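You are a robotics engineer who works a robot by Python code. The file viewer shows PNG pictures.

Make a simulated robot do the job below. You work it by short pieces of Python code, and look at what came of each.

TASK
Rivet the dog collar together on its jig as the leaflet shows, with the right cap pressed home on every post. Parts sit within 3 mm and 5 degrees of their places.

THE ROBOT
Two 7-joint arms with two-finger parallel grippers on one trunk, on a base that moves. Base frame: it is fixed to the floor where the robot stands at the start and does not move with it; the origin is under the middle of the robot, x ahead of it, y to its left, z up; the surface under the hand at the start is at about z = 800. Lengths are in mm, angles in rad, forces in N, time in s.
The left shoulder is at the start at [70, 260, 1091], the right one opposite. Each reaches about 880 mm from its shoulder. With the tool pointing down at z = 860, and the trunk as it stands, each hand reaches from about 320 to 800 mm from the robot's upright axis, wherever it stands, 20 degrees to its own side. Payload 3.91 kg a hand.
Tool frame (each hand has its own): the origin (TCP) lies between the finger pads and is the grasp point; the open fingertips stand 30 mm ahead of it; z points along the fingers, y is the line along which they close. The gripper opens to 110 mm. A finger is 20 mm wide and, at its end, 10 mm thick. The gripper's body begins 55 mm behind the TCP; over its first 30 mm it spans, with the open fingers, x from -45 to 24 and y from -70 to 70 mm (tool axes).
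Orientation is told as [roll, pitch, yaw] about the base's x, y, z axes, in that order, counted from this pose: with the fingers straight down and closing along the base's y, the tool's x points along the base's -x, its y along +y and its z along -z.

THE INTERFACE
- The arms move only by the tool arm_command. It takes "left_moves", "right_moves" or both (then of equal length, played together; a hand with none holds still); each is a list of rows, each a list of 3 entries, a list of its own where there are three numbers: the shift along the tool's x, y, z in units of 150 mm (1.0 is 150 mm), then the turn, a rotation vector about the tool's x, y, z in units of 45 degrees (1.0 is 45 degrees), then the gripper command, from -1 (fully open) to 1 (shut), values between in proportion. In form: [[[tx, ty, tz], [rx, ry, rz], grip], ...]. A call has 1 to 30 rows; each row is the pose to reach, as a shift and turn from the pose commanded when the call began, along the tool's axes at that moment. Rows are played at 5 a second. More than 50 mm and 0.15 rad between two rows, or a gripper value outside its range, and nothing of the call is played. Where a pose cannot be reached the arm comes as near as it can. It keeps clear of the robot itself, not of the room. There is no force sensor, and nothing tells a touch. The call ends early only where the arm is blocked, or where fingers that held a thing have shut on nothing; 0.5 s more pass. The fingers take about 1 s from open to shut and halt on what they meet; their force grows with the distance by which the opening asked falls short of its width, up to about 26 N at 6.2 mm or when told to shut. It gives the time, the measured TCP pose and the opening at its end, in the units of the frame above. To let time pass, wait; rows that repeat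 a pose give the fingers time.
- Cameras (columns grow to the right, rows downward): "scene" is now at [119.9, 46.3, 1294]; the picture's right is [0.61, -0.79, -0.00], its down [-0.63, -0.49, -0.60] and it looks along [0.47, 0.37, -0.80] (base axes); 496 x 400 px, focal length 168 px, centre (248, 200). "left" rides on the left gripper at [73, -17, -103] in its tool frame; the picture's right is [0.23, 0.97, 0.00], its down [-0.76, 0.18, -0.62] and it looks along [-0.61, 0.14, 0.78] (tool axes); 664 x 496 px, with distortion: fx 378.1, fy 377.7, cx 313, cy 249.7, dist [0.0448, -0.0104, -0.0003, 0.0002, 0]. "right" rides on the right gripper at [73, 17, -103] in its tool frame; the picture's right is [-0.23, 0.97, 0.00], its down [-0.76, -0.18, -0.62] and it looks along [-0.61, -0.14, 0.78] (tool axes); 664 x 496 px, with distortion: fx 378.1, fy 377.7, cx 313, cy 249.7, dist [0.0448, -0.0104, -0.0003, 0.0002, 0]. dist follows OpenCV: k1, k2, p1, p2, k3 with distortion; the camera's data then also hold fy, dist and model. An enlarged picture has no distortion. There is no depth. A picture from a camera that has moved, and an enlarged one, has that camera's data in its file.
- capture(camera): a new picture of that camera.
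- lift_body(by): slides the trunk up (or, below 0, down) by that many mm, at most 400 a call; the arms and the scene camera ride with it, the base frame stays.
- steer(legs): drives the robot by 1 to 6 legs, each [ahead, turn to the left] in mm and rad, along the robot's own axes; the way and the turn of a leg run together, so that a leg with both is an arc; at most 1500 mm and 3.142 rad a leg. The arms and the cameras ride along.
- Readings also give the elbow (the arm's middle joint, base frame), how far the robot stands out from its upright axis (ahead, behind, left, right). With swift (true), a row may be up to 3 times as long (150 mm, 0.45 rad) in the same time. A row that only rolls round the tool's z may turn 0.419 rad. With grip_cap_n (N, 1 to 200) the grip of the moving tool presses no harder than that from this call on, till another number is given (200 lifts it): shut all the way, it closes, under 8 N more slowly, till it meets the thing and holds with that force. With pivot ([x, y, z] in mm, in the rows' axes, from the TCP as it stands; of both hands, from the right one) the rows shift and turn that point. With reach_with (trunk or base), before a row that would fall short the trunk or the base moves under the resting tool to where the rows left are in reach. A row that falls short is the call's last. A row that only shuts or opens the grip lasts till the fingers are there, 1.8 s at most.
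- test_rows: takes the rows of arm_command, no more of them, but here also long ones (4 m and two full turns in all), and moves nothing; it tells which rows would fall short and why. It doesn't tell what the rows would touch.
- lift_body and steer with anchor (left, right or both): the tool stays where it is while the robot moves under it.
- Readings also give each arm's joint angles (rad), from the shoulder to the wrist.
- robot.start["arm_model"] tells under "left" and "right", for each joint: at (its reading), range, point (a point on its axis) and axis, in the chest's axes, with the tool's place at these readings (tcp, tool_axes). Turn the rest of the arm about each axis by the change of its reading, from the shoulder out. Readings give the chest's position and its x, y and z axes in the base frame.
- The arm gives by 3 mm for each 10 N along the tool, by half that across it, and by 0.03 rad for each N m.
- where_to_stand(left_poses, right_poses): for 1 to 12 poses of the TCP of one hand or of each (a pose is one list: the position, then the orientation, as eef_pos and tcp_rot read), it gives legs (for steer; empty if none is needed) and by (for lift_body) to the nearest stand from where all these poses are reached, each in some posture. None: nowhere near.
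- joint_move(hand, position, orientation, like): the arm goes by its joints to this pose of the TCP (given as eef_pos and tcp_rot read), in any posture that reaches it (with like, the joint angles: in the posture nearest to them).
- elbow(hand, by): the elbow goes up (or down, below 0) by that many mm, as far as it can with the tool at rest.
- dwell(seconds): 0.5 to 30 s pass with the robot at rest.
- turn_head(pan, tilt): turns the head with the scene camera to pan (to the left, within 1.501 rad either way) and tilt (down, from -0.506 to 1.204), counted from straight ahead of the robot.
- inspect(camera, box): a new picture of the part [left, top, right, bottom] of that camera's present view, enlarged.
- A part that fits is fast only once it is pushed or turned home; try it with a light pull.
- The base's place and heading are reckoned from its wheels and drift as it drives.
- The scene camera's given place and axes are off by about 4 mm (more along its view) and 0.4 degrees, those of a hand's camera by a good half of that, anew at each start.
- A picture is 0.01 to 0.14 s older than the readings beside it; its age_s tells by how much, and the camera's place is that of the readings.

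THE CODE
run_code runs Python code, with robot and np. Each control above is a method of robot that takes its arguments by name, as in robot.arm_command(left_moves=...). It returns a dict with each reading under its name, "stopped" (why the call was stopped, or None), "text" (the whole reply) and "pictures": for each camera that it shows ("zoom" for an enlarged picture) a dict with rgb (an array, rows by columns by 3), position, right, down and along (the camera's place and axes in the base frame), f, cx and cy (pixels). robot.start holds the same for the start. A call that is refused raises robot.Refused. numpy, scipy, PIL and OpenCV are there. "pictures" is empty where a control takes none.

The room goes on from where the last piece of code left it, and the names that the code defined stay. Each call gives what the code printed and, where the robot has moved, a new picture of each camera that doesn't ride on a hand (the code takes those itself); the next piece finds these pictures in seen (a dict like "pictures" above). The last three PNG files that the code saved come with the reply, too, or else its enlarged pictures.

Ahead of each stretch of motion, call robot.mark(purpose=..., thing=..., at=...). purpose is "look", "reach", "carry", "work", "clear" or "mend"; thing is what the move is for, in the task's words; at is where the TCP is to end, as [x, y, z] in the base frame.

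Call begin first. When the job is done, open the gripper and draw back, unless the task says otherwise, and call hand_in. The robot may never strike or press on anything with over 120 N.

Request:
begin()

```text
The code runs in /workdir/runs/start0.
time: 0.0
left_eef_pos: [362.7, 500.4, 1154.0]
left_tcp_rot: [0.0, 0.003, -0.001]
left_gripper_width: 110.1
left_joint angles: [0.005, 2.468, 0.168, 1.827, -1.412, 0.897, 1.984]
left_elbow: [98.0, 490.9, 1389.9]
right_eef_pos: [318.3, 0.9, 1154.3]
right_tcp_rot: [0.002, 0.0, -0.001]
right_gripper_width: 110.2
right_joint angles: [2.443, 0.054, -1.361, 1.888, -1.457, 0.89, -2.726]
right_elbow: [308.8, -249.7, 1385.8]
trunk travel left (down, up): [-601.0, 339.0]
robot x, y, heading: [2.2, 0.7, 0.003]
stands out: [414.0, 284.0, 571.0, 325.0]
chest position: [8.7, 0.4, 1091.7]
chest axes: [[1.0, 0.0, -0.008], [0.0, 1.0, -0.0002], [0.008, 0.0002, 1.0]]
head pan, tilt: [0.658, 0.918]
at 0 s; pictures: scene
```

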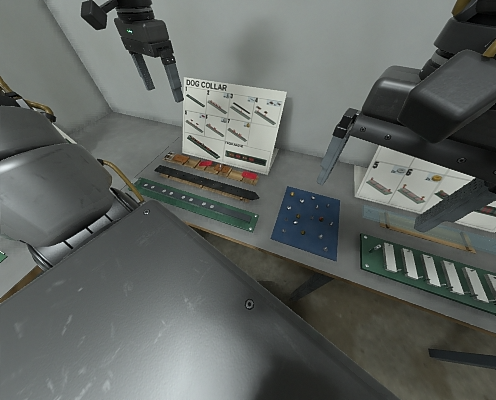

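```python
from PIL import Image
import cv2, json
print(robot.start.keys())
def save(p,name):
    Image.fromarray(p['rgb']).save(name)
Z={}
for n,b in dict(leaf=[175,70,295,180],jig=[125,145,275,240],mat=[262,178,350,265]).items():
    r=robot.inspect(camera='scene',box=b)
    Z[n]=r['pictures']['zoom']; save(Z[n],n+'.png')
    print({k:v for k,v in Z[n].items() if k!='rgb'},Z[n]['rgb'].shape)
```

```text
dict_keys(['stopped', 'text', 'time', 'left_eef_pos', 'left_tcp_rot', 'left_gripper_width', 'left_joint angles', 'left_elbow', 'right_eef_pos', 'right_tcp_rot', 'right_gripper_width', 'right_joint angles', 'right_elbow', 'trunk travel left (down, up)', 'robot x, y, heading', 'stands out', 'chest position', 'chest axes', 'head pan, tilt', 'pictures', 'arm_model'])
{'position': array([ 119.9,   46.3, 1294. ]), 'right': array([ 0.6112, -0.7914, -0.0047]), 'down': array([-0.6334, -0.4856, -0.6024]), 'along': array([ 0.4745,  0.3712, -0.7981]), 'f': 612.2, 'cx': 295.3, 'cy': 472.7, 'age_s': 0.037} (400, 496, 3)
{'position': array([ 119.9,   46.3, 1294. ]), 'right': array([ 0.6112, -0.7914, -0.0047]), 'down': array([-0.6334, -0.4856, -0.6024]), 'along': array([ 0.4745,  0.3712, -0.7981]), 'f': 556.7, 'cx': 406.7, 'cy': 224.8, 'age_s': 0.037} (400, 496, 3)
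{'position': array([ 119.9,   46.3, 1294. ]), 'right': array([ 0.6112, -0.7914, -0.0047]), 'down': array([-0.6334, -0.4856, -0.6024]), 'along': array([ 0.4745,  0.3712, -0.7981]), 'f': 774.1, 'cx': -18.7, 'cy': 101.1, 'age_s': 0.037} (400, 496, 3)
at 0 s; pictures: leaf.png, jig.png, mat.png
```

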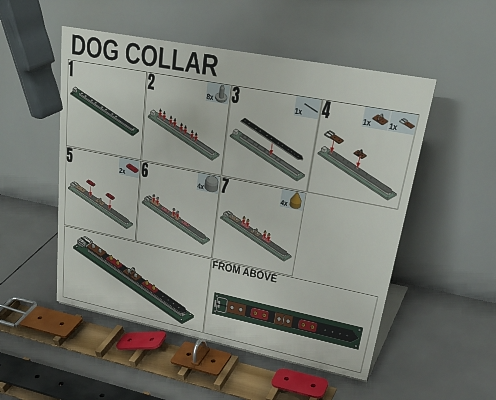

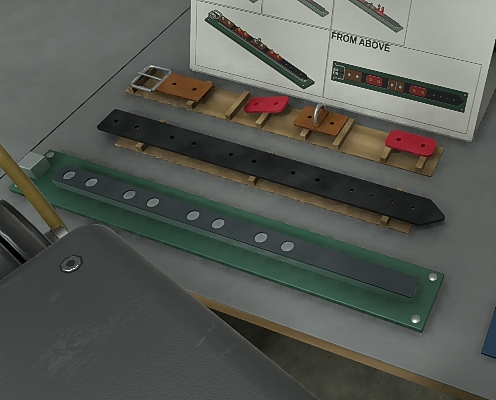

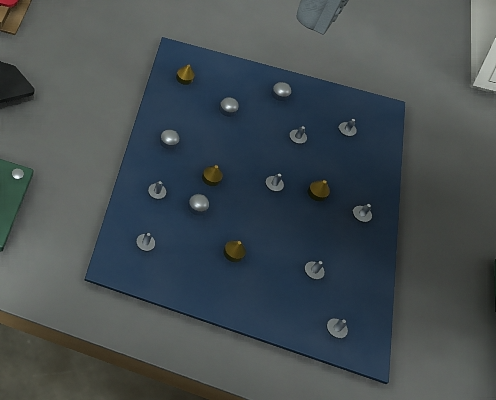

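```python
def zoom(cam,b,name=None,up=1):
    r=robot.inspect(camera=cam,box=b)
    p=r['pictures']['zoom']
    if name:
        im=Image.fromarray(p['rgb'])
        if up!=1: im=im.resize((im.width*up,im.height*up),Image.LANCZOS)
        im.save(name)
    return p
zoom('scene',[182,86,234,122],'a.png',2)
zoom('scene',[228,90,286,130],'b.png',2)
zoom('scene',[181,108,255,150],'c.png',2)
print(robot.start['arm_model'])
```

```text
{'left': {'at': [0.00611, 2.4672, 0.16703, 1.82719, -1.41232, 0.89727, 1.98426], 'range': [[-1.15192, 2.96706], [-0.40143, 2.56563], [-2.56563, 2.56563], [0.03491, 2.51327], [-1.46608, 1.46608], [-2.00713, 2.00713], [-3.00197, 3.00197]], 'point': [[61.3, 187.6, -0.9], [61.3, 259.9, -0.8], [60.0, 330.8, 87.8], [87.6, 492.1, 298.4], [316.7, 444.0, 303.2], [341.8, 499.5, 255.2], [342.6, 499.5, 200.2]], 'axis': [[0.0, -1.0, -0.0002], [0.9999, 0.0, 0.0141], [0.011, -0.6243, -0.7811], [0.1748, 0.7703, -0.6132], [-0.239, -0.571, -0.7854], [-0.9156, 0.4019, -0.0136], [-0.0149, -0.0002, 0.9999]], 'slides': [False, False, False, False, False, False, False], 'tcp': [344.6, 499.5, 65.2], 'tool_axes': [[-0.9999, 0.0001, -0.0149], [0.0001, 1.0, 0.0002], [0.0149, 0.0002, -0.9999]]}, 'right': {'at': [2.44416, 0.05411, -1.36118, 1.88862, -1.45752, 0.88994, -2.72568], 'range': [[-1.15192, 2.96706], [-0.40143, 2.56563], [-2.56563, 2.56563], [0.03491, 2.51327], [-1.46608, 1.46608], [-2.00713, 2.00713], [-3.00197, 3.00197]], 'point': [[61.3, -188.0, -0.9], [61.3, -260.4, -1.0], [133.4, -266.5, 86.5], [297.7, -250.6, 296.0], [241.1, -23.5, 302.7], [297.0, 0.8, 254.8], [297.9, 0.8, 199.8]], 'axis': [[0.0, -1.0, -0.0002], [0.7716, 0.0001, -0.6361], [0.6352, -0.0543, 0.7705], [-0.7619, -0.2079, 0.6135], [0.5637, 0.2536, 0.7861], [-0.4031, 0.9151, -0.0061], [0.0157, 0.0002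, -0.9999]], 'slides': [False, False, False, False, False, False, False], 'tcp': [300.0, 0.8, 64.8], 'tool_axes': [[-0.9999, 0.001, -0.0157], [0.001, 1.0, 0.0002], [0.0157, 0.0002, -0.9999]]}}
at 0 s; pictures: a.png, b.png, c.png
```

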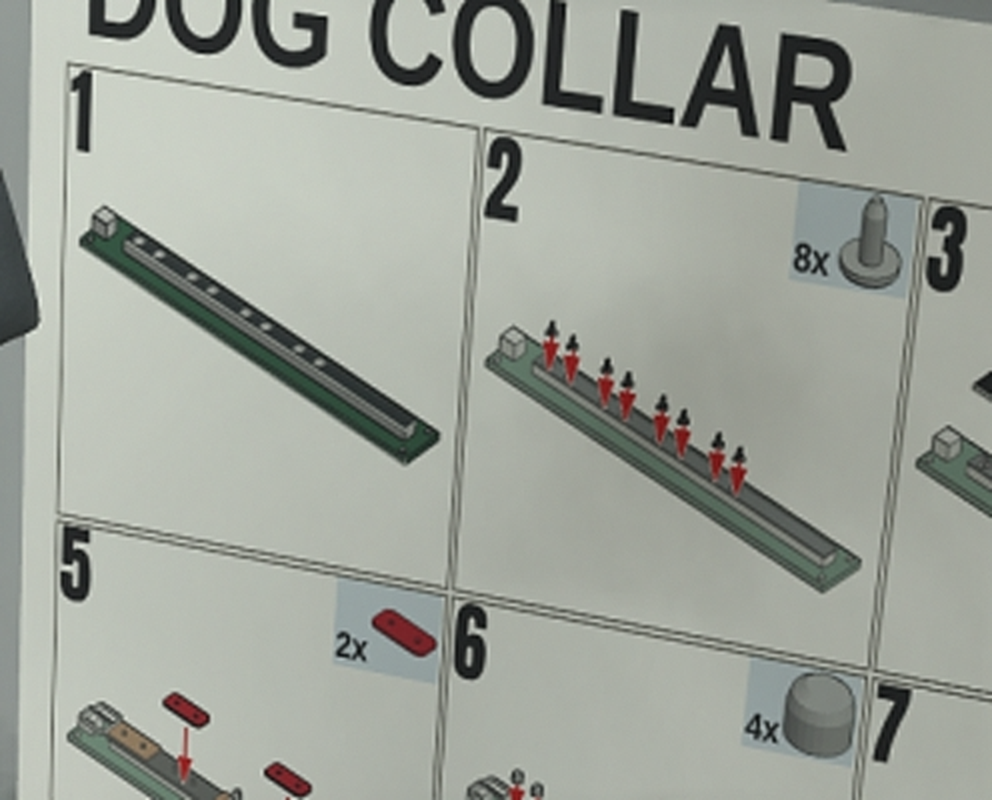

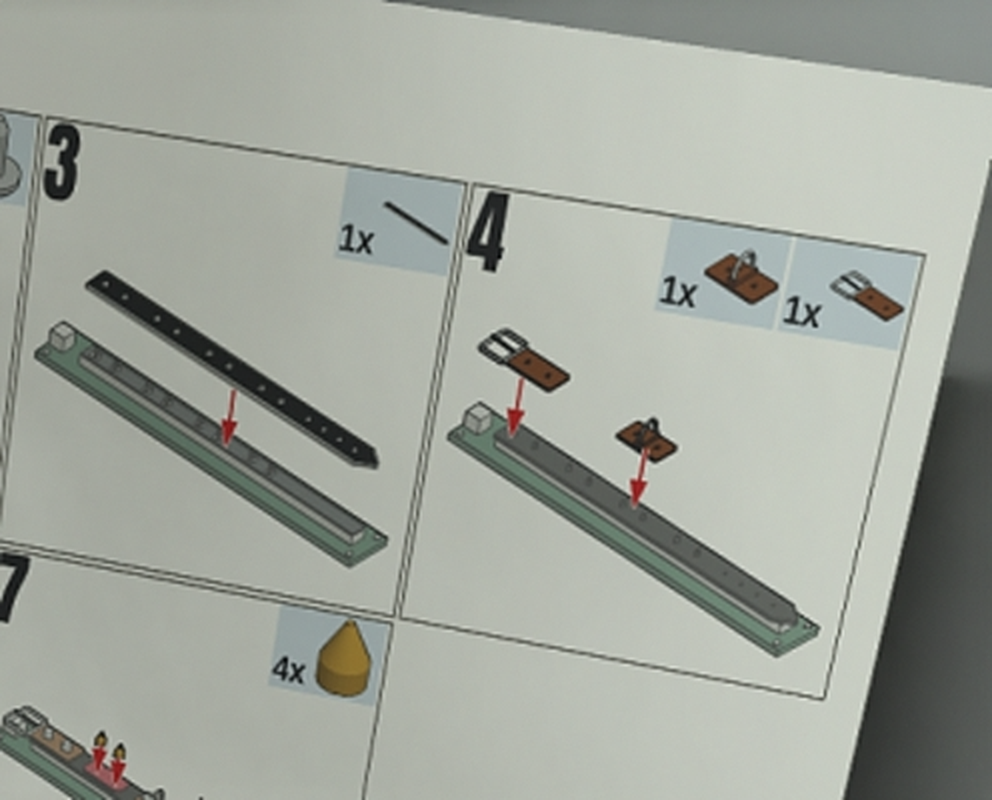

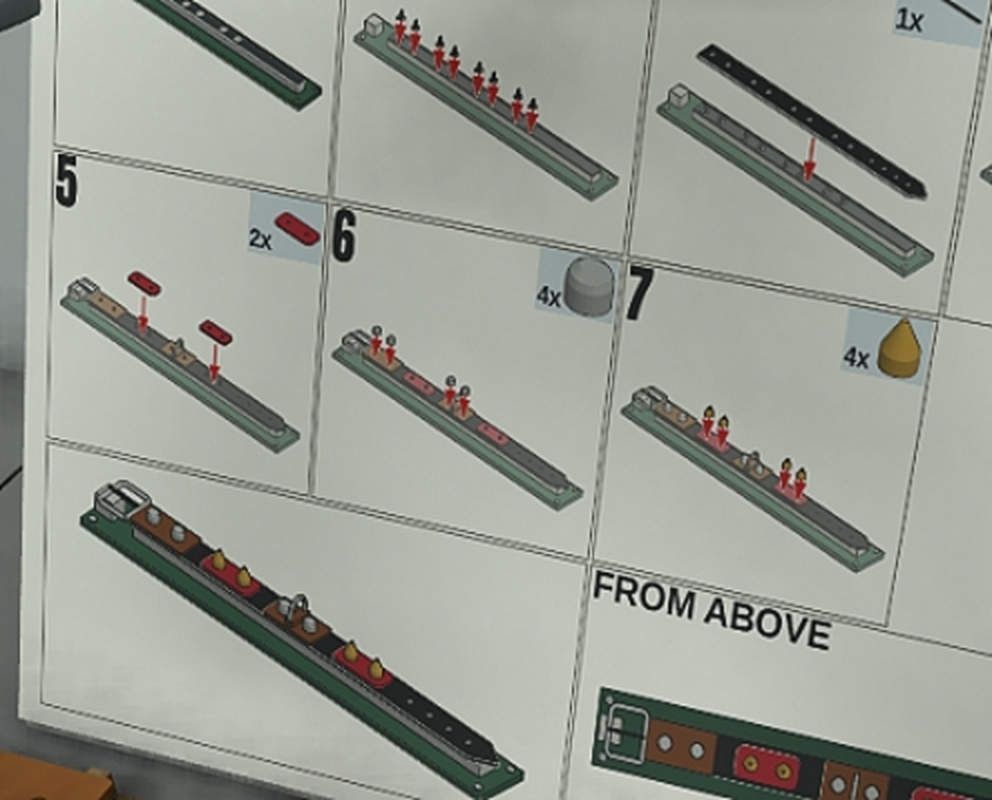

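```python
zoom('scene',[222,140,272,175],'a.png',2)
zoom('scene',[182,130,228,165],'b.png',2)
zoom('scene',[330,130,496,330],'c.png',2)
```

```text
at 0 s; pictures: a.png, b.png, c.png
```

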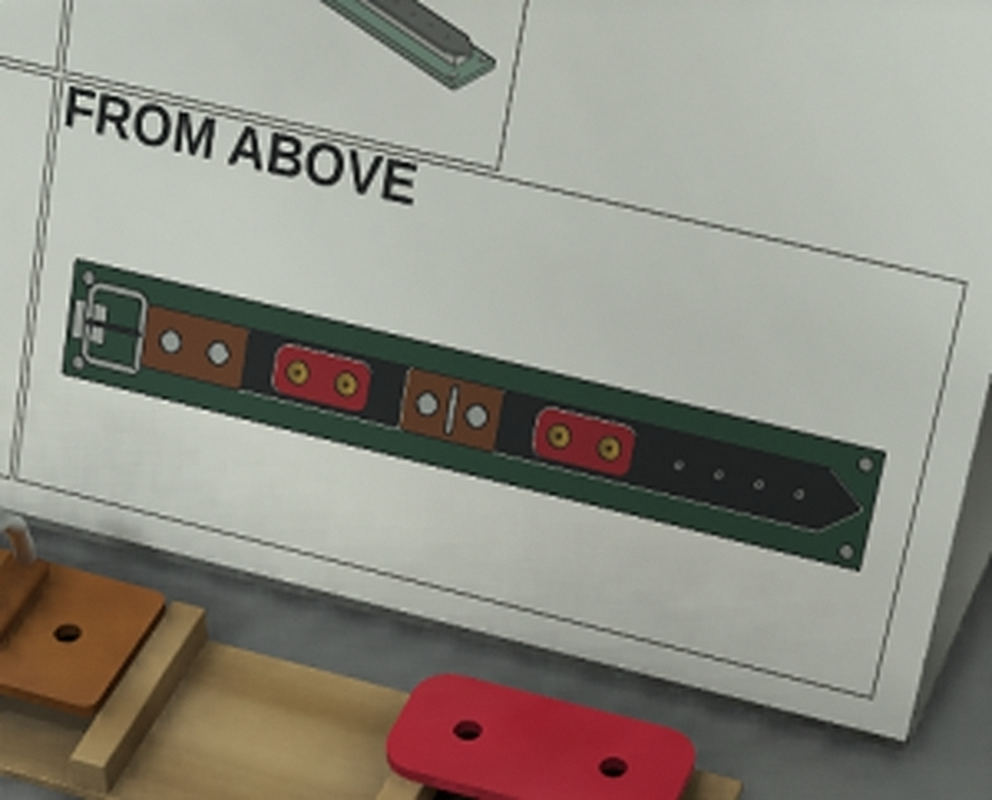

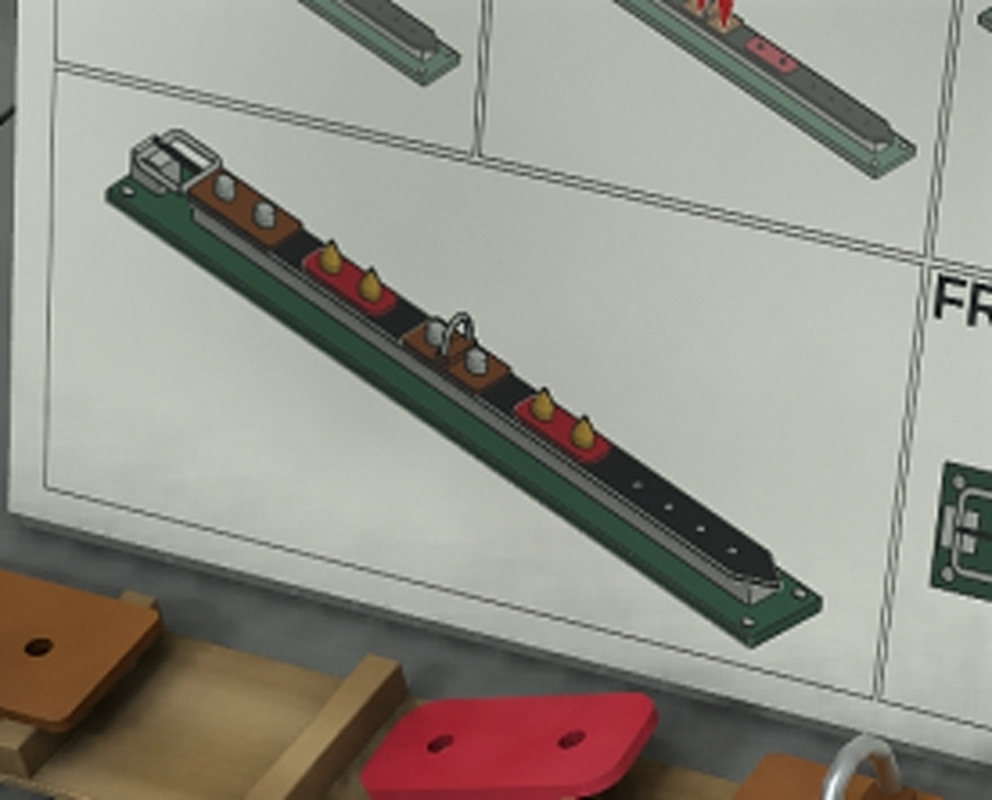

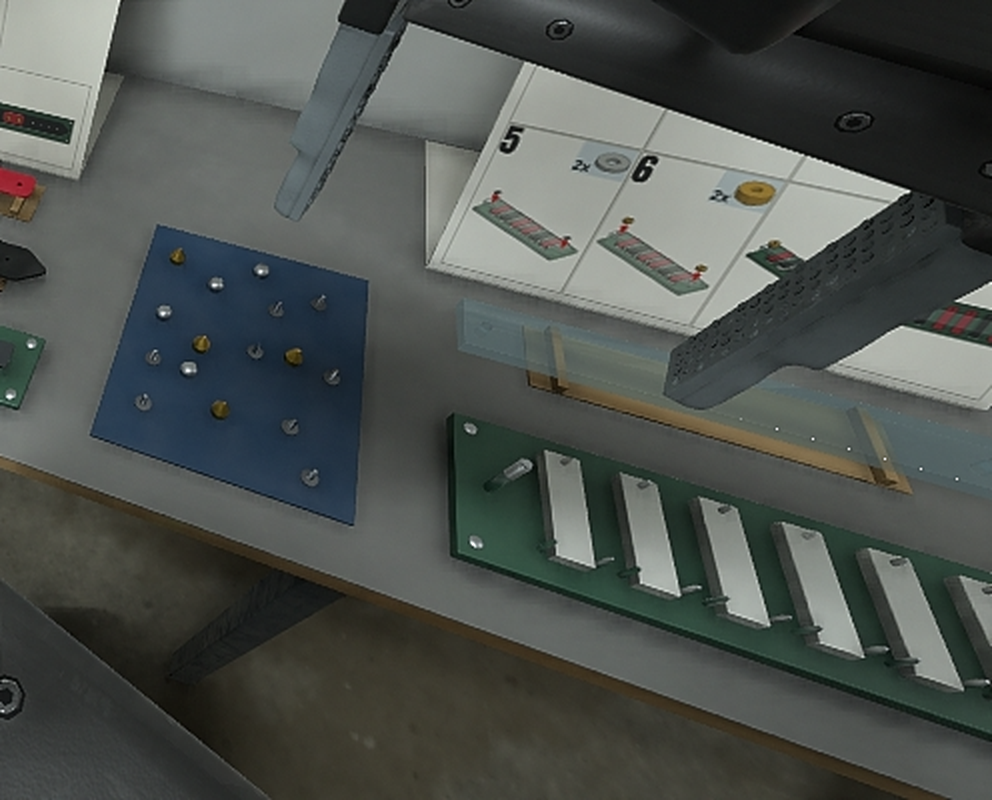

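```python
def cap(cam,name=None):
    r=robot.capture(camera=cam)
    p=r['pictures'][cam]
    if name: save(p,name)
    return p
L0=cap('left','a.png'); R0=cap('right','b.png'); S0=cap('scene')
for p in (L0,R0,S0): print({k:v for k,v in p.items() if k!='rgb'})
def ray(p,u,v):
    if 'dist' in p:
        K=np.array([[p['f'],0,p['cx']],[0,p.get('fy',p['f']),p['cy']],[0,0,1]])
        x,y=cv2.undistortPoints(np.array([[[u,v]]],float),K,np.array(p['dist'],float))[0,0]
    else:
        x=(u-p['cx'])/p['f']; y=(v-p['cy'])/p.get('fy',p['f'])
    d=x*np.array(p['right'])+y*np.array(p['down'])+np.array(p['along'])
    return np.array(p['position'],float),d/np.linalg.norm(d)
def onz(p,u,v,z):
    o,d=ray(p,u,v); return o+d*(z-o[2])/d[2]
np.set_printoptions(precision=2,suppress=True,linewidth=160)
for uv in [(163,38),(405,102),(388,382),(85,279)]: print('mat',onz(Z['mat'],*uv,800))
for uv in [(69,175),(91,182),(129,194),(153,202),(194,215),(218,223),(261,237),(288,246),(432,277),(415,319)]: print('jig',onz(Z['jig'],*uv,820))
for uv in [(105,118),(444,217),(150,78),(267,104),(320,120),(410,143),(192,68),(472,141)]: print('parts',onz(Z['jig'],*uv,815))
```

```text
{'position': array([ 290.6,  483.3, 1257.4]), 'right': array([-2.270e-01,  9.739e-01, -2.000e-04]), 'down': array([0.7627, 0.1779, 0.6218]), 'along': array([ 0.6056,  0.141 , -0.7831]), 'f': 378.1, 'cx': 313.0, 'cy': 249.7, 'fy': 377.7, 'dist': array([ 0.0448, -0.0104, -0.0003,  0.0002,  0.    ]), 'model': 'radial', 'age_s': 0.052}
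{'position': array([ 244.4,   18.5, 1256.3]), 'right': array([ 0.2279,  0.9737, -0.0018]), 'down': array([ 0.7625, -0.1773,  0.6222]), 'along': array([ 0.6055, -0.143 , -0.7828]), 'f': 378.1, 'cx': 313.0, 'cy': 249.7, 'fy': 377.7, 'dist': array([ 0.0448, -0.0104, -0.0003,  0.0002,  0.    ]), 'model': 'radial', 'age_s': 0.024}
{'position': array([ 119.9,   46.3, 1294. ]), 'right': array([ 0.6112, -0.7914, -0.0047]), 'down': array([-0.6334, -0.4856, -0.6024]), 'along': array([ 0.4745,  0.3712, -0.7981]), 'f': 168.4, 'cx': 248.0, 'cy': 200.0, 'age_s': 0.037}
mat [560.88 194.5  800.  ]
mat [618.17   7.75 800.  ]
mat [394.14 -60.72 800.  ]
mat [336.45 127.26 800.  ]
jig [222.45 618.35 820.  ]
jig [231.64 588.77 820.  ]
jig [247.14 539.21 820.  ]
jig [256.27 508.29 820.  ]
jig [272.   457.81 820.  ]
jig [280.6  428.71 820.  ]
jig [295.82 378.47 820.  ]
jig [304.9  347.71 820.  ]
jig [365.49 206.94 820.  ]
jig [318.13 192.29 820.  ]
parts [306.42 675.53 815.  ]
parts [437.82 243.35 815.  ]
parts [390.34 696.04 815.  ]
parts [449.61 531.75 815.  ]
parts [469.05 456.6  815.  ]
parts [505.46 341.86 815.  ]
parts [438.81 667.92 815.  ]
parts [553.95 284.1  815.  ]
at 0 s; pictures: a.png, b.png
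```

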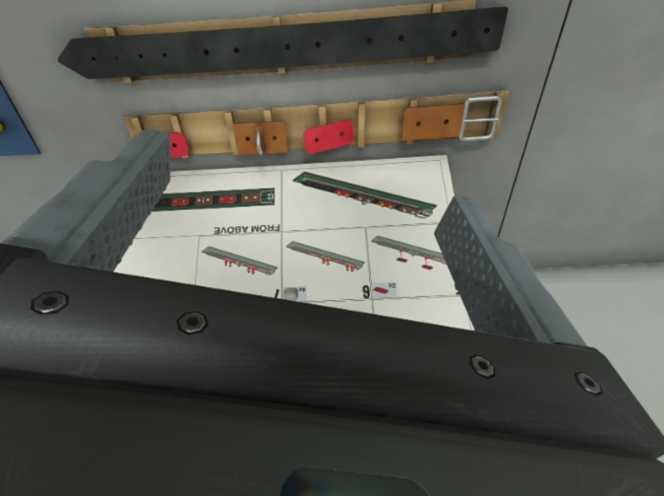

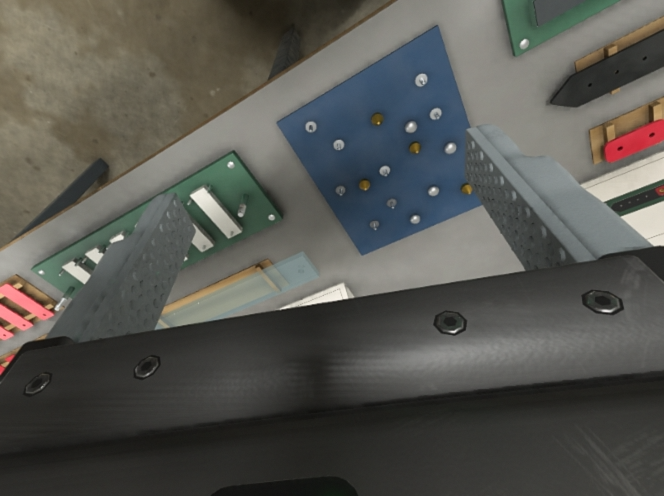

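```python
A=zoom('scene',[272,186,340,256],'a.png',2)
B=zoom('right',[270,20,500,260],'b.png',2)
C=zoom('scene',[276,208,312,238],'c.png',2)
print(A['rgb'].shape,B['rgb'].shape, A['f'],B['f'],C['f'])
```

```text
(400, 496, 3) (498, 664, 3) 962.0 795.5 2244.8
at 0 s; pictures: a.png, b.png, c.png
```

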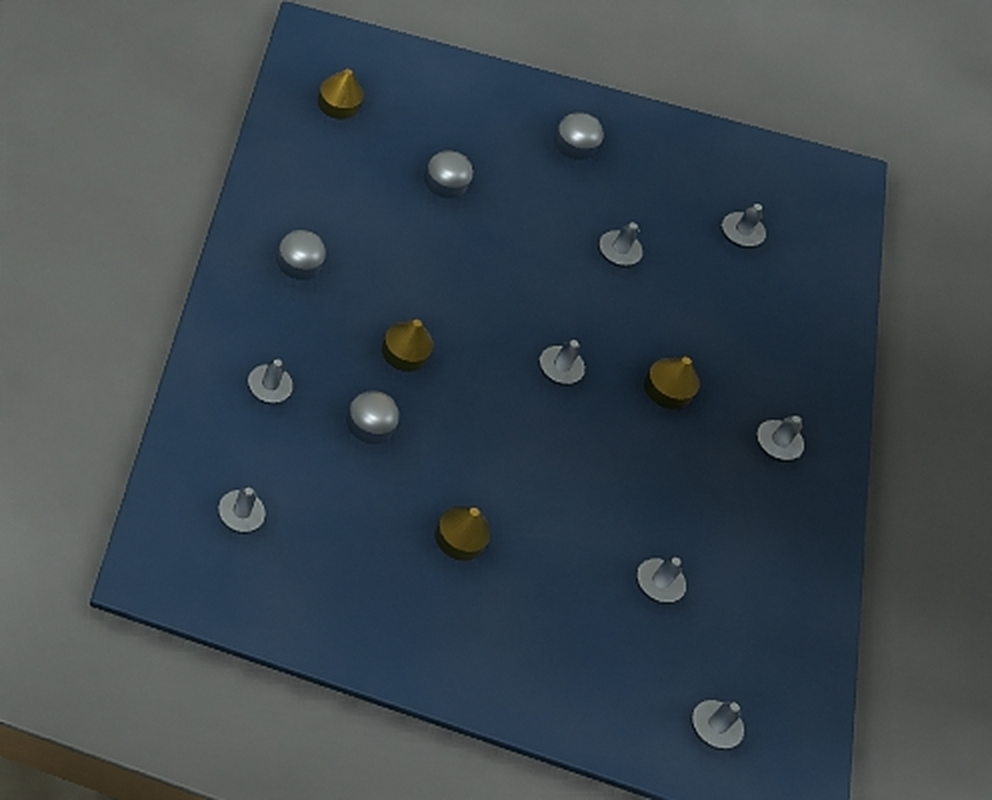

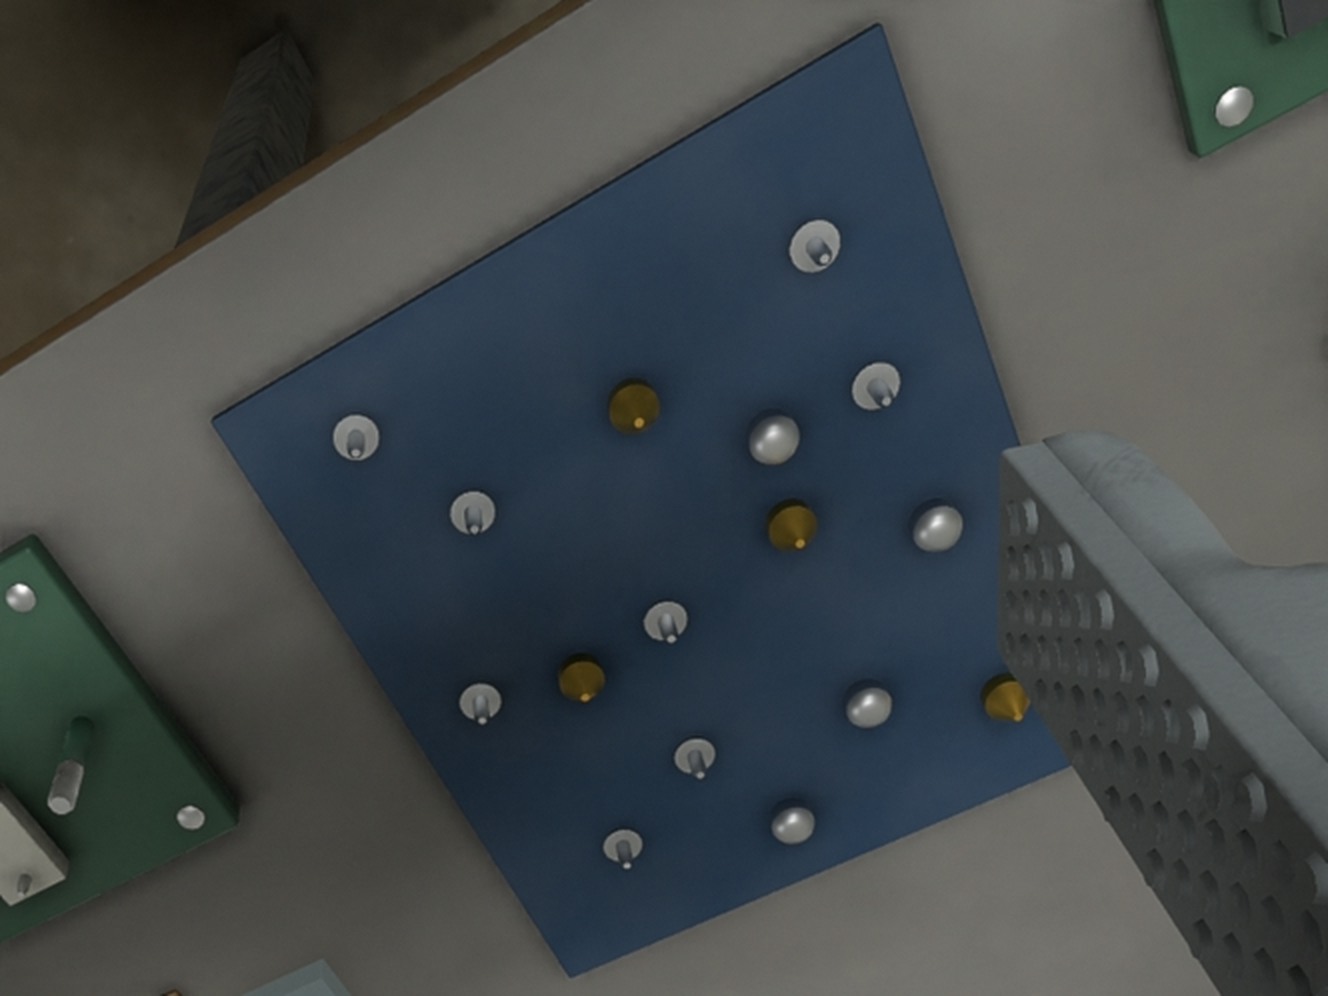

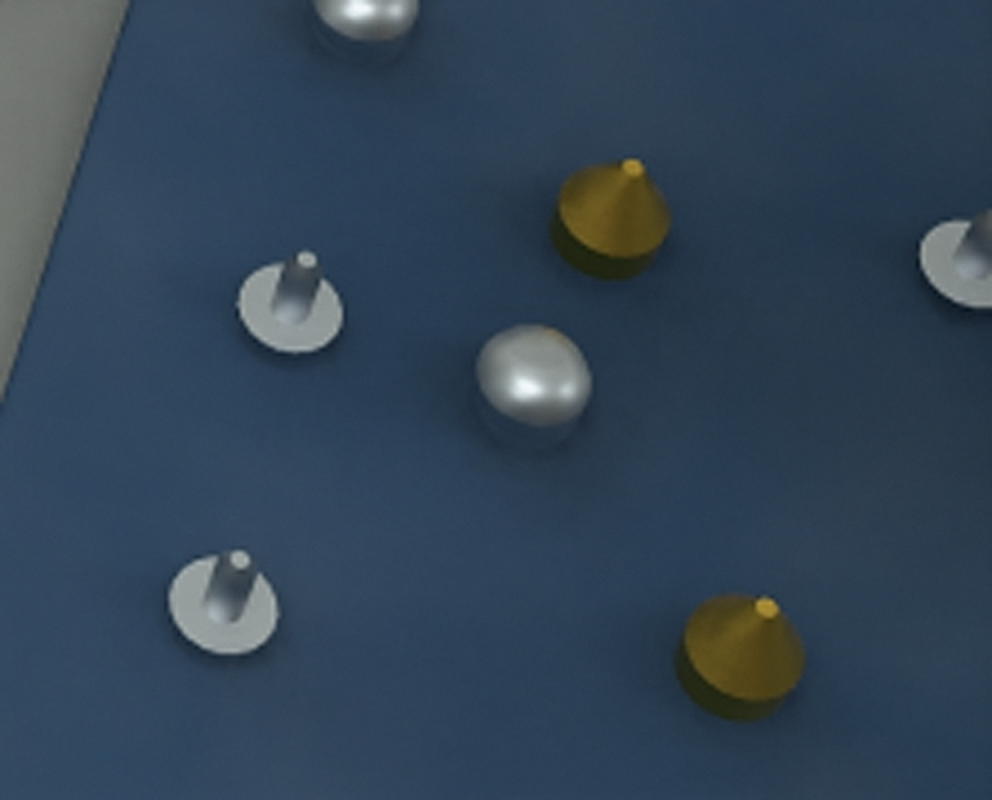

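```python
J1=zoom('scene',[128,160,200,218],'a.png',2)
P1=zoom('left',[290,0,520,170],'b.png',2)
P2=zoom('left',[50,0,300,180],'c.png',2)
```

```text
at 0 s; pictures: a.png, b.png, c.png
```

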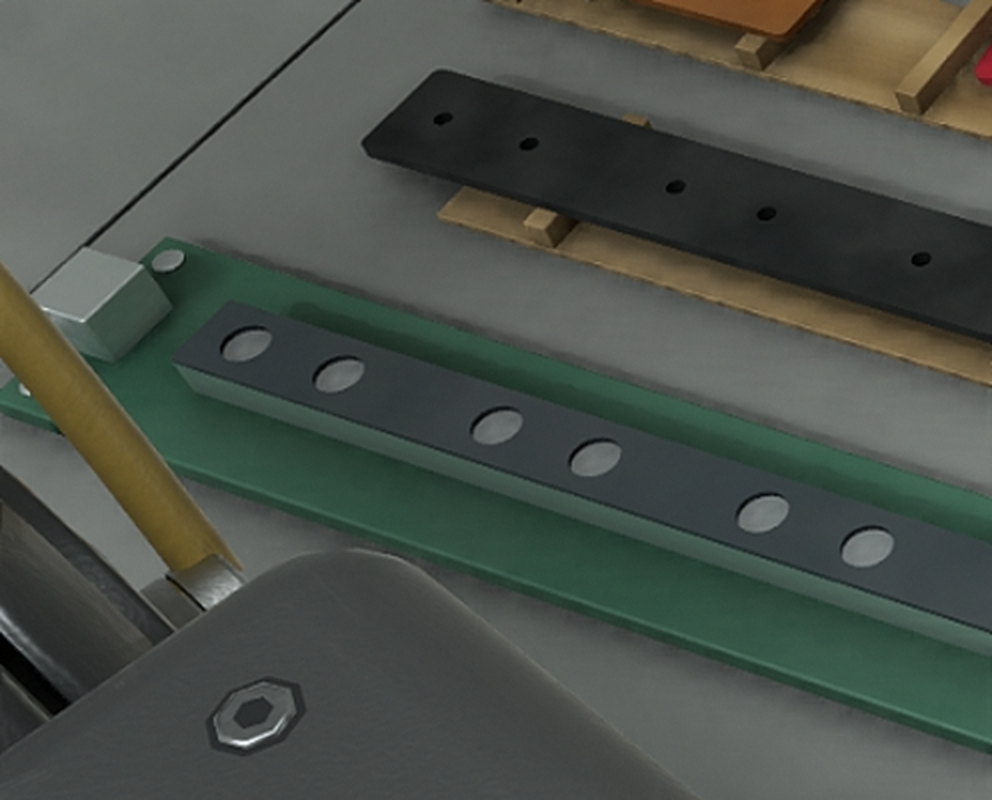

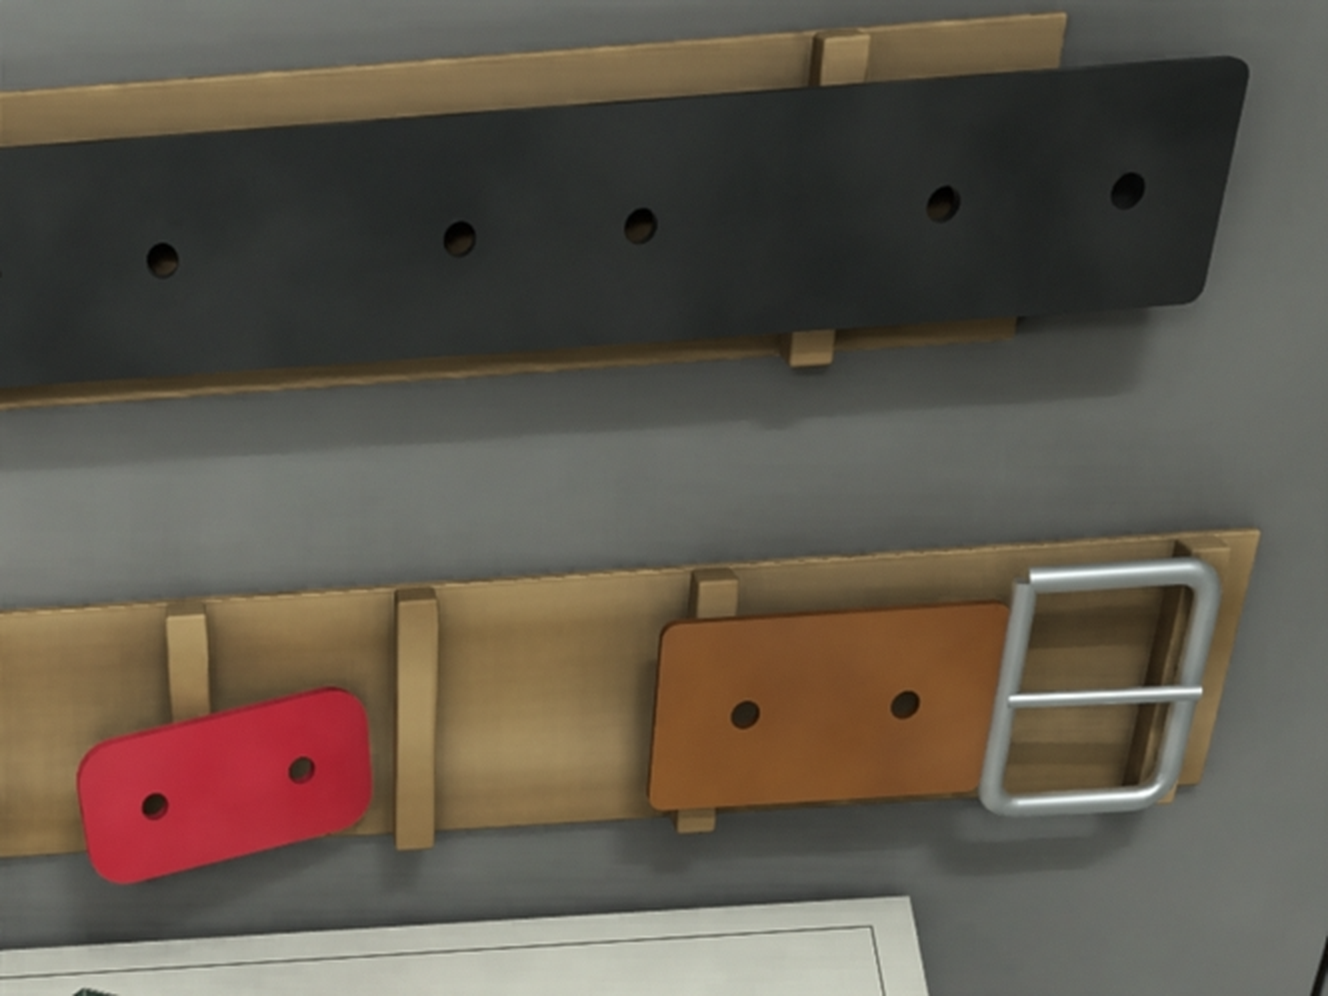

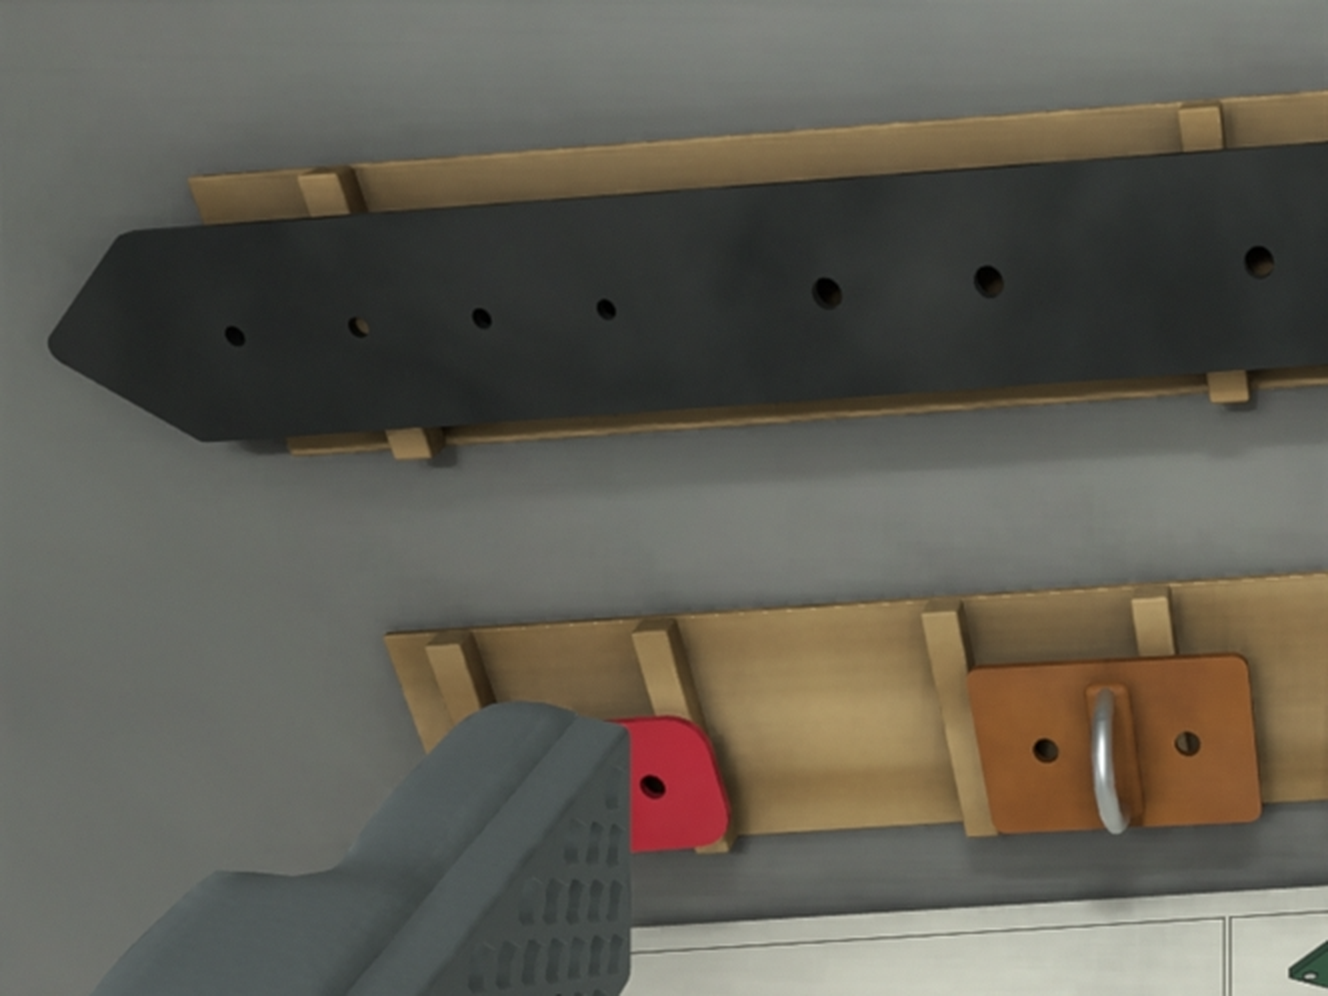

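```python
Q1=zoom('scene',[194,152,236,186],'a.png',2)
Q2=zoom('left',[220,90,380,170],'b.png',2)
Q3=zoom('scene',[160,144,202,178],'c.png',2)
```

```text
at 0 s; pictures: a.png, b.png, c.png
```

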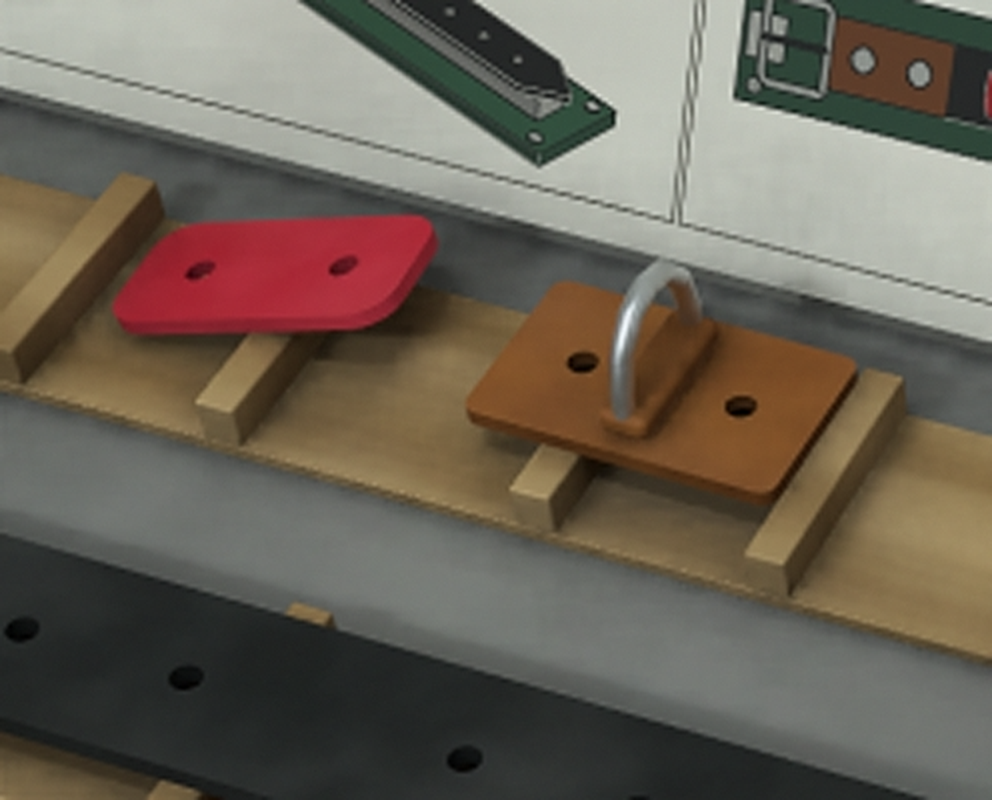

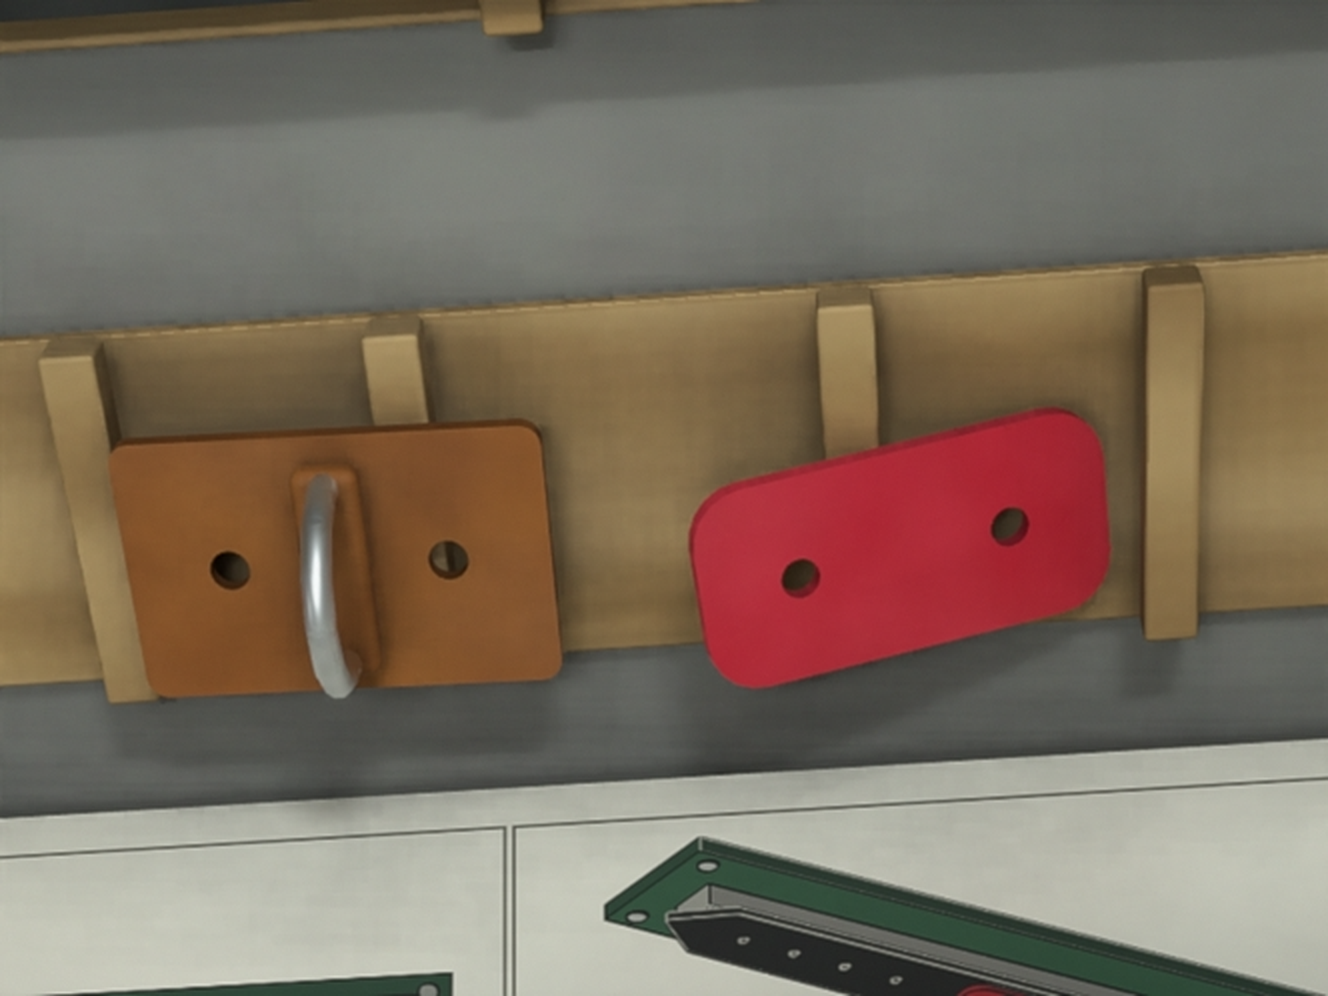

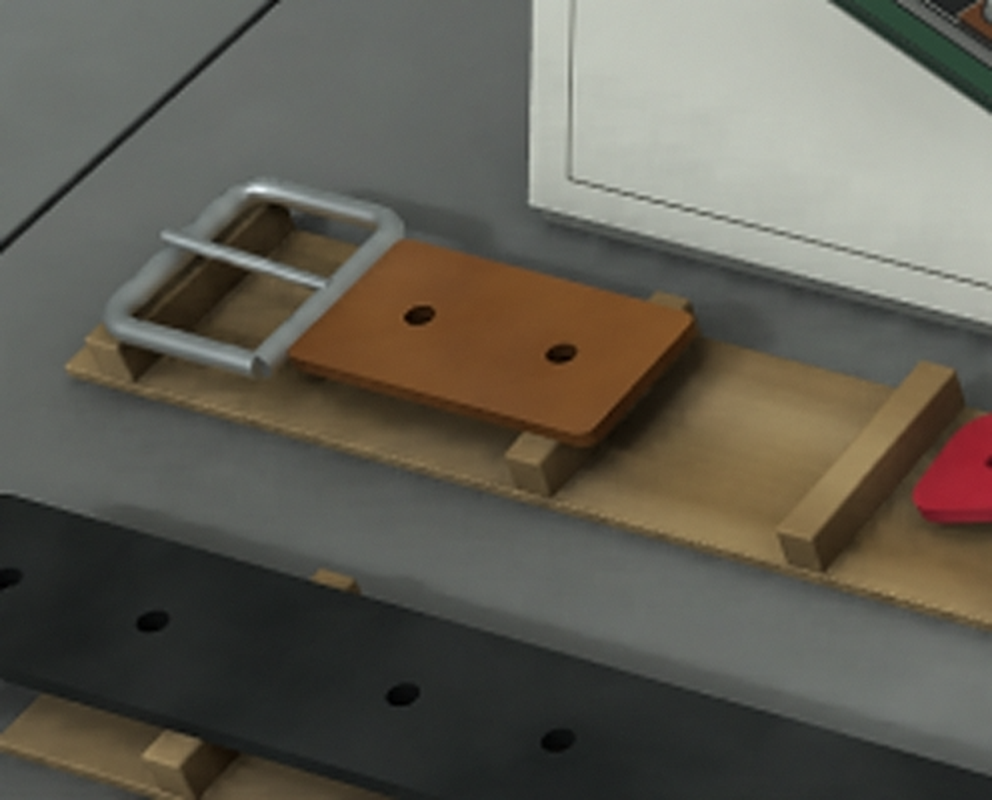

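```python
from scipy.spatial.transform import Rotation as Rot
from scipy.optimize import least_squares
def tri(obs):
    M=np.zeros((3,3)); b=np.zeros(3); rs=[]
    for p,u,v in obs:
        o,d=ray(p,u,v); P=np.eye(3)-np.outer(d,d); M+=P; b+=P@o; rs.append((o,P))
    X=np.linalg.solve(M,b)
    return X,max(np.linalg.norm(P@(X-o)) for o,P in rs)
def proj(p,X):
    X=np.atleast_2d(X)-np.array(p['position'])
    z=X@np.array(p['along']); x=X@np.array(p['right'])/z; y=X@np.array(p['down'])/z
    if 'dist' in p:
        k1,k2,p1,p2,k3=p['dist']; r2=x*x+y*y; k=1+k1*r2+k2*r2**2+k3*r2**3
        x,y=x*k+2*p1*x*y+p2*(r2+2*x*x), y*k+p1*(r2+2*y*y)+2*p2*x*y
    return np.c_[p['f']*x+p['cx'],p.get('fy',p['f'])*y+p['cy']]
h=lambda p,u,v:(p,u/2,v/2)
for n,o in dict(
 s1=[h(J1,443,119),h(P1,1127,190)], s2=[h(J1,528,144),h(P1,943,203)], s3=[h(J1,675,187),h(P1,640,226)], s4=[h(J1,766,213),h(P1,459,239)], s5=[h(J1,921,259),h(P1,162,260)],
 b1=[h(Q3,419,315),h(P1,905,704)], b2=[h(Q3,561,353),h(P1,745,714)],
 r1=[h(Q1,200,270),h(Q2,1009,526)], r2=[h(Q1,343,265),h(Q2,800,578)],
 d1=[h(Q1,582,362),h(Q2,448,559)], d2=[h(Q1,740,406),h(Q2,230,569)],
 leafL=[h(Q3,529,205),h(P1,909,897)], rackc=[h(Q3,66,368),h(P1,1259,531)],
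 rail=[h(Q1,196,403),h(Q2,873,305)],
 matc=[h(A,91,601),h(B,881,27)], matc2=[h(A,886,162),h(B,571,976)],
 p1=[h(A,242,510),h(B,815,246)], p1t=[h(A,248,491),h(B,824,259)], p2=[h(A,718,724),h(B,356,437)],p2t=[h(A,734,707),h(B,355,453)],
 screw=[(Z['jig'],432,277),h(B,1234,105)]).items():
    print(n,*tri(o))
print(tri([(S0,292,92),(S0,292,92.01)]) if 0 else '')
```

```text
s1 [317.74 674.73 802.65] 1.1637815049244373
s2 [326.82 642.97 803.67] 1.488708426736015
s3 [342.27 590.71 804.72] 1.8674194360539778
s4 [351.48 559.2  805.7 ] 1.998785575121569
s5 [366.65 507.41 806.52] 2.2672803700104986
b1 [413.1  677.73 800.65] 2.1822172460893627
b2 [422.14 645.8  801.59] 2.37860815706969
r1 [454.92 559.52 799.01] 2.9928643180719354
r2 [465.96 530.08 808.28] 3.1619278893034393
d1 [475.65 478.98 805.93] 3.367162182502987
d2 [484.08 447.86 806.65] 3.4584050049541673
leafL [456.08 702.68 789.33] 2.66218669431657
rackc [368.38 738.92 785.8 ] 1.4448475683104451
rail [427.95 531.53 800.59] 2.6591407226775914
matc [339.03 128.86 795.5 ] 0.7208005115747903
matc2 [656.94   5.49 761.92] 0.651028553249458
p1 [387.98 109.64 796.45] 0.5593040341370525
p1t [388.9  109.99 806.06] 0.4544977047919222
p2 [413.47 -23.92 790.6 ] 0.6101818842013645
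p2t [414.17 -24.14 801.31] 0.7839730171022938
screw [375.96 214.53 801.16] 1.2284195251356849
at 0 s; pictures: none, as the robot has not moved
```

```python
r=robot.capture(camera='left'); print(r['text']); print(r.keys())
r=robot.capture(camera='left'); print({k:v for k,v in r['pictures']['left'].items() if k!='rgb'})
print(robot.start['left_eef_pos'],robot.start['left_tcp_rot'])
YAW=-1.278
ps=[[222,625,840],[305,348,840],[385,110,825],[415,-25,825],[570,35,825],[535,170,825],[413,677,825],[510,340,825],[380,450,825],[570,35,900],[222,625,900]]
print(robot.where_to_stand(left_poses=[p+[0,0,YAW] for p in ps])['text'])
```

```text
taken
dict_keys(['stopped', 'text', 'taken', 'pictures'])
{'position': array([ 290.6,  483.3, 1257.4]), 'right': array([-0.23,  0.97, -0.  ]), 'down': array([0.76, 0.18, 0.62]), 'along': array([ 0.61,  0.14, -0.78]), 'f': 378.1, 'cx': 313.0, 'cy': 249.7, 'fy': 377.7, 'dist': array([ 0.04, -0.01, -0.  ,  0.  ,  0.  ]), 'model': 'radial', 'age_s': 0.052}
[362.7, 500.4, 1154.0] [0.0, 0.003, -0.001]
legs: []
by: 100.0
at 0 s; pictures: scene
```

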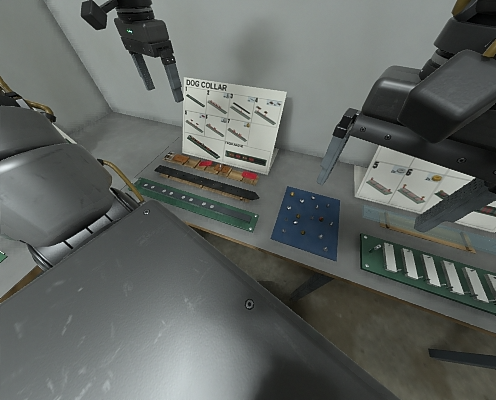

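```python
np.set_printoptions(precision=3,suppress=True,linewidth=160)
R0m=np.diag([-1.,1,-1])
def Rof(rpy): return Rot.from_euler('xyz',rpy).as_matrix()@R0m
def rpyof(R): return Rot.from_matrix(R@R0m).as_euler('xyz')
CMD={'left':(np.array(robot.start['left_eef_pos']),Rof(robot.start['left_tcp_rot'])),'right':(np.array(robot.start['right_eef_pos']),Rof(robot.start['right_tcp_rot']))}
def row(p0,Ra,p,R,g):
    return [list(map(float,Ra.T@(np.array(p)-p0)/150)),list(map(float,Rot.from_matrix(Ra.T@R).as_rotvec()/(np.pi/4))),float(g)]
p0,Ra=CMD['left']
for p in ps:
    rows=[row(p0,Ra,[330,450,1000],Rof([0,0,YAW]),0),row(p0,Ra,[p[0],p[1],900],Rof([0,0,YAW]),0),row(p0,Ra,p,Rof([0,0,YAW]),0)]
    print(p,robot.test_rows(left_moves=rows)['text'])
```

```text
[222, 625, 840] every row is in reach
[305, 348, 840] left hand would fall short: row 2, 3 (row 2: joint 2, 4 at its end (1 is at the shoulder); short by 62.0 mm and 0.0 rad; the last pose is in reach with the trunk moved by 100.0 mm; with reach_with the robot looks for a place from which the rows are in reach)
[385, 110, 825] left hand would fall short: row 2, 3 (row 2: joint 1, 2 at its end (1 is at the shoulder); short by 98.0 mm and 0.0 rad; another posture of the arm reaches the last pose; with reach_with the robot looks for a place from which the rows are in reach)
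[415, -25, 825] left hand would fall short: row 2, 3 (row 2: joint 1, 2, 5 at its end (1 is at the shoulder); short by 234.0 mm and 0.0 rad; another posture of the arm reaches the last pose; with reach_with the robot looks for a place from which the rows are in reach)
[570, 35, 825] left hand would fall short: row 2, 3 (row 2: joint 1, 2, 5 at its end (1 is at the shoulder); short by 215.0 mm and 0.0 rad; another posture of the arm reaches the last pose; with reach_with the robot looks for a place from which the rows are in reach)
[535, 170, 825] left hand would fall short: row 2, 3 (row 2: joint 1, 2 at its end (1 is at the shoulder); short by 79.0 mm and 0.0 rad; another posture of the arm reaches the last pose; with reach_with the robot looks for a place from which the rows are in reach)
[413, 677, 825] every row is in reach
[510, 340, 825] every row is in reach
[380, 450, 825] every row is in reach
[570, 35, 900] left hand would fall short: row 2, 3 (row 2: joint 1, 2, 5 at its end (1 is at the shoulder); short by 215.0 mm and 0.0 rad; another posture of the arm reaches the last pose; with reach_with the robot looks for a place from which the rows are in reach)
[222, 625, 900] every row is in reach
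at 0 s; pictures: scene
```

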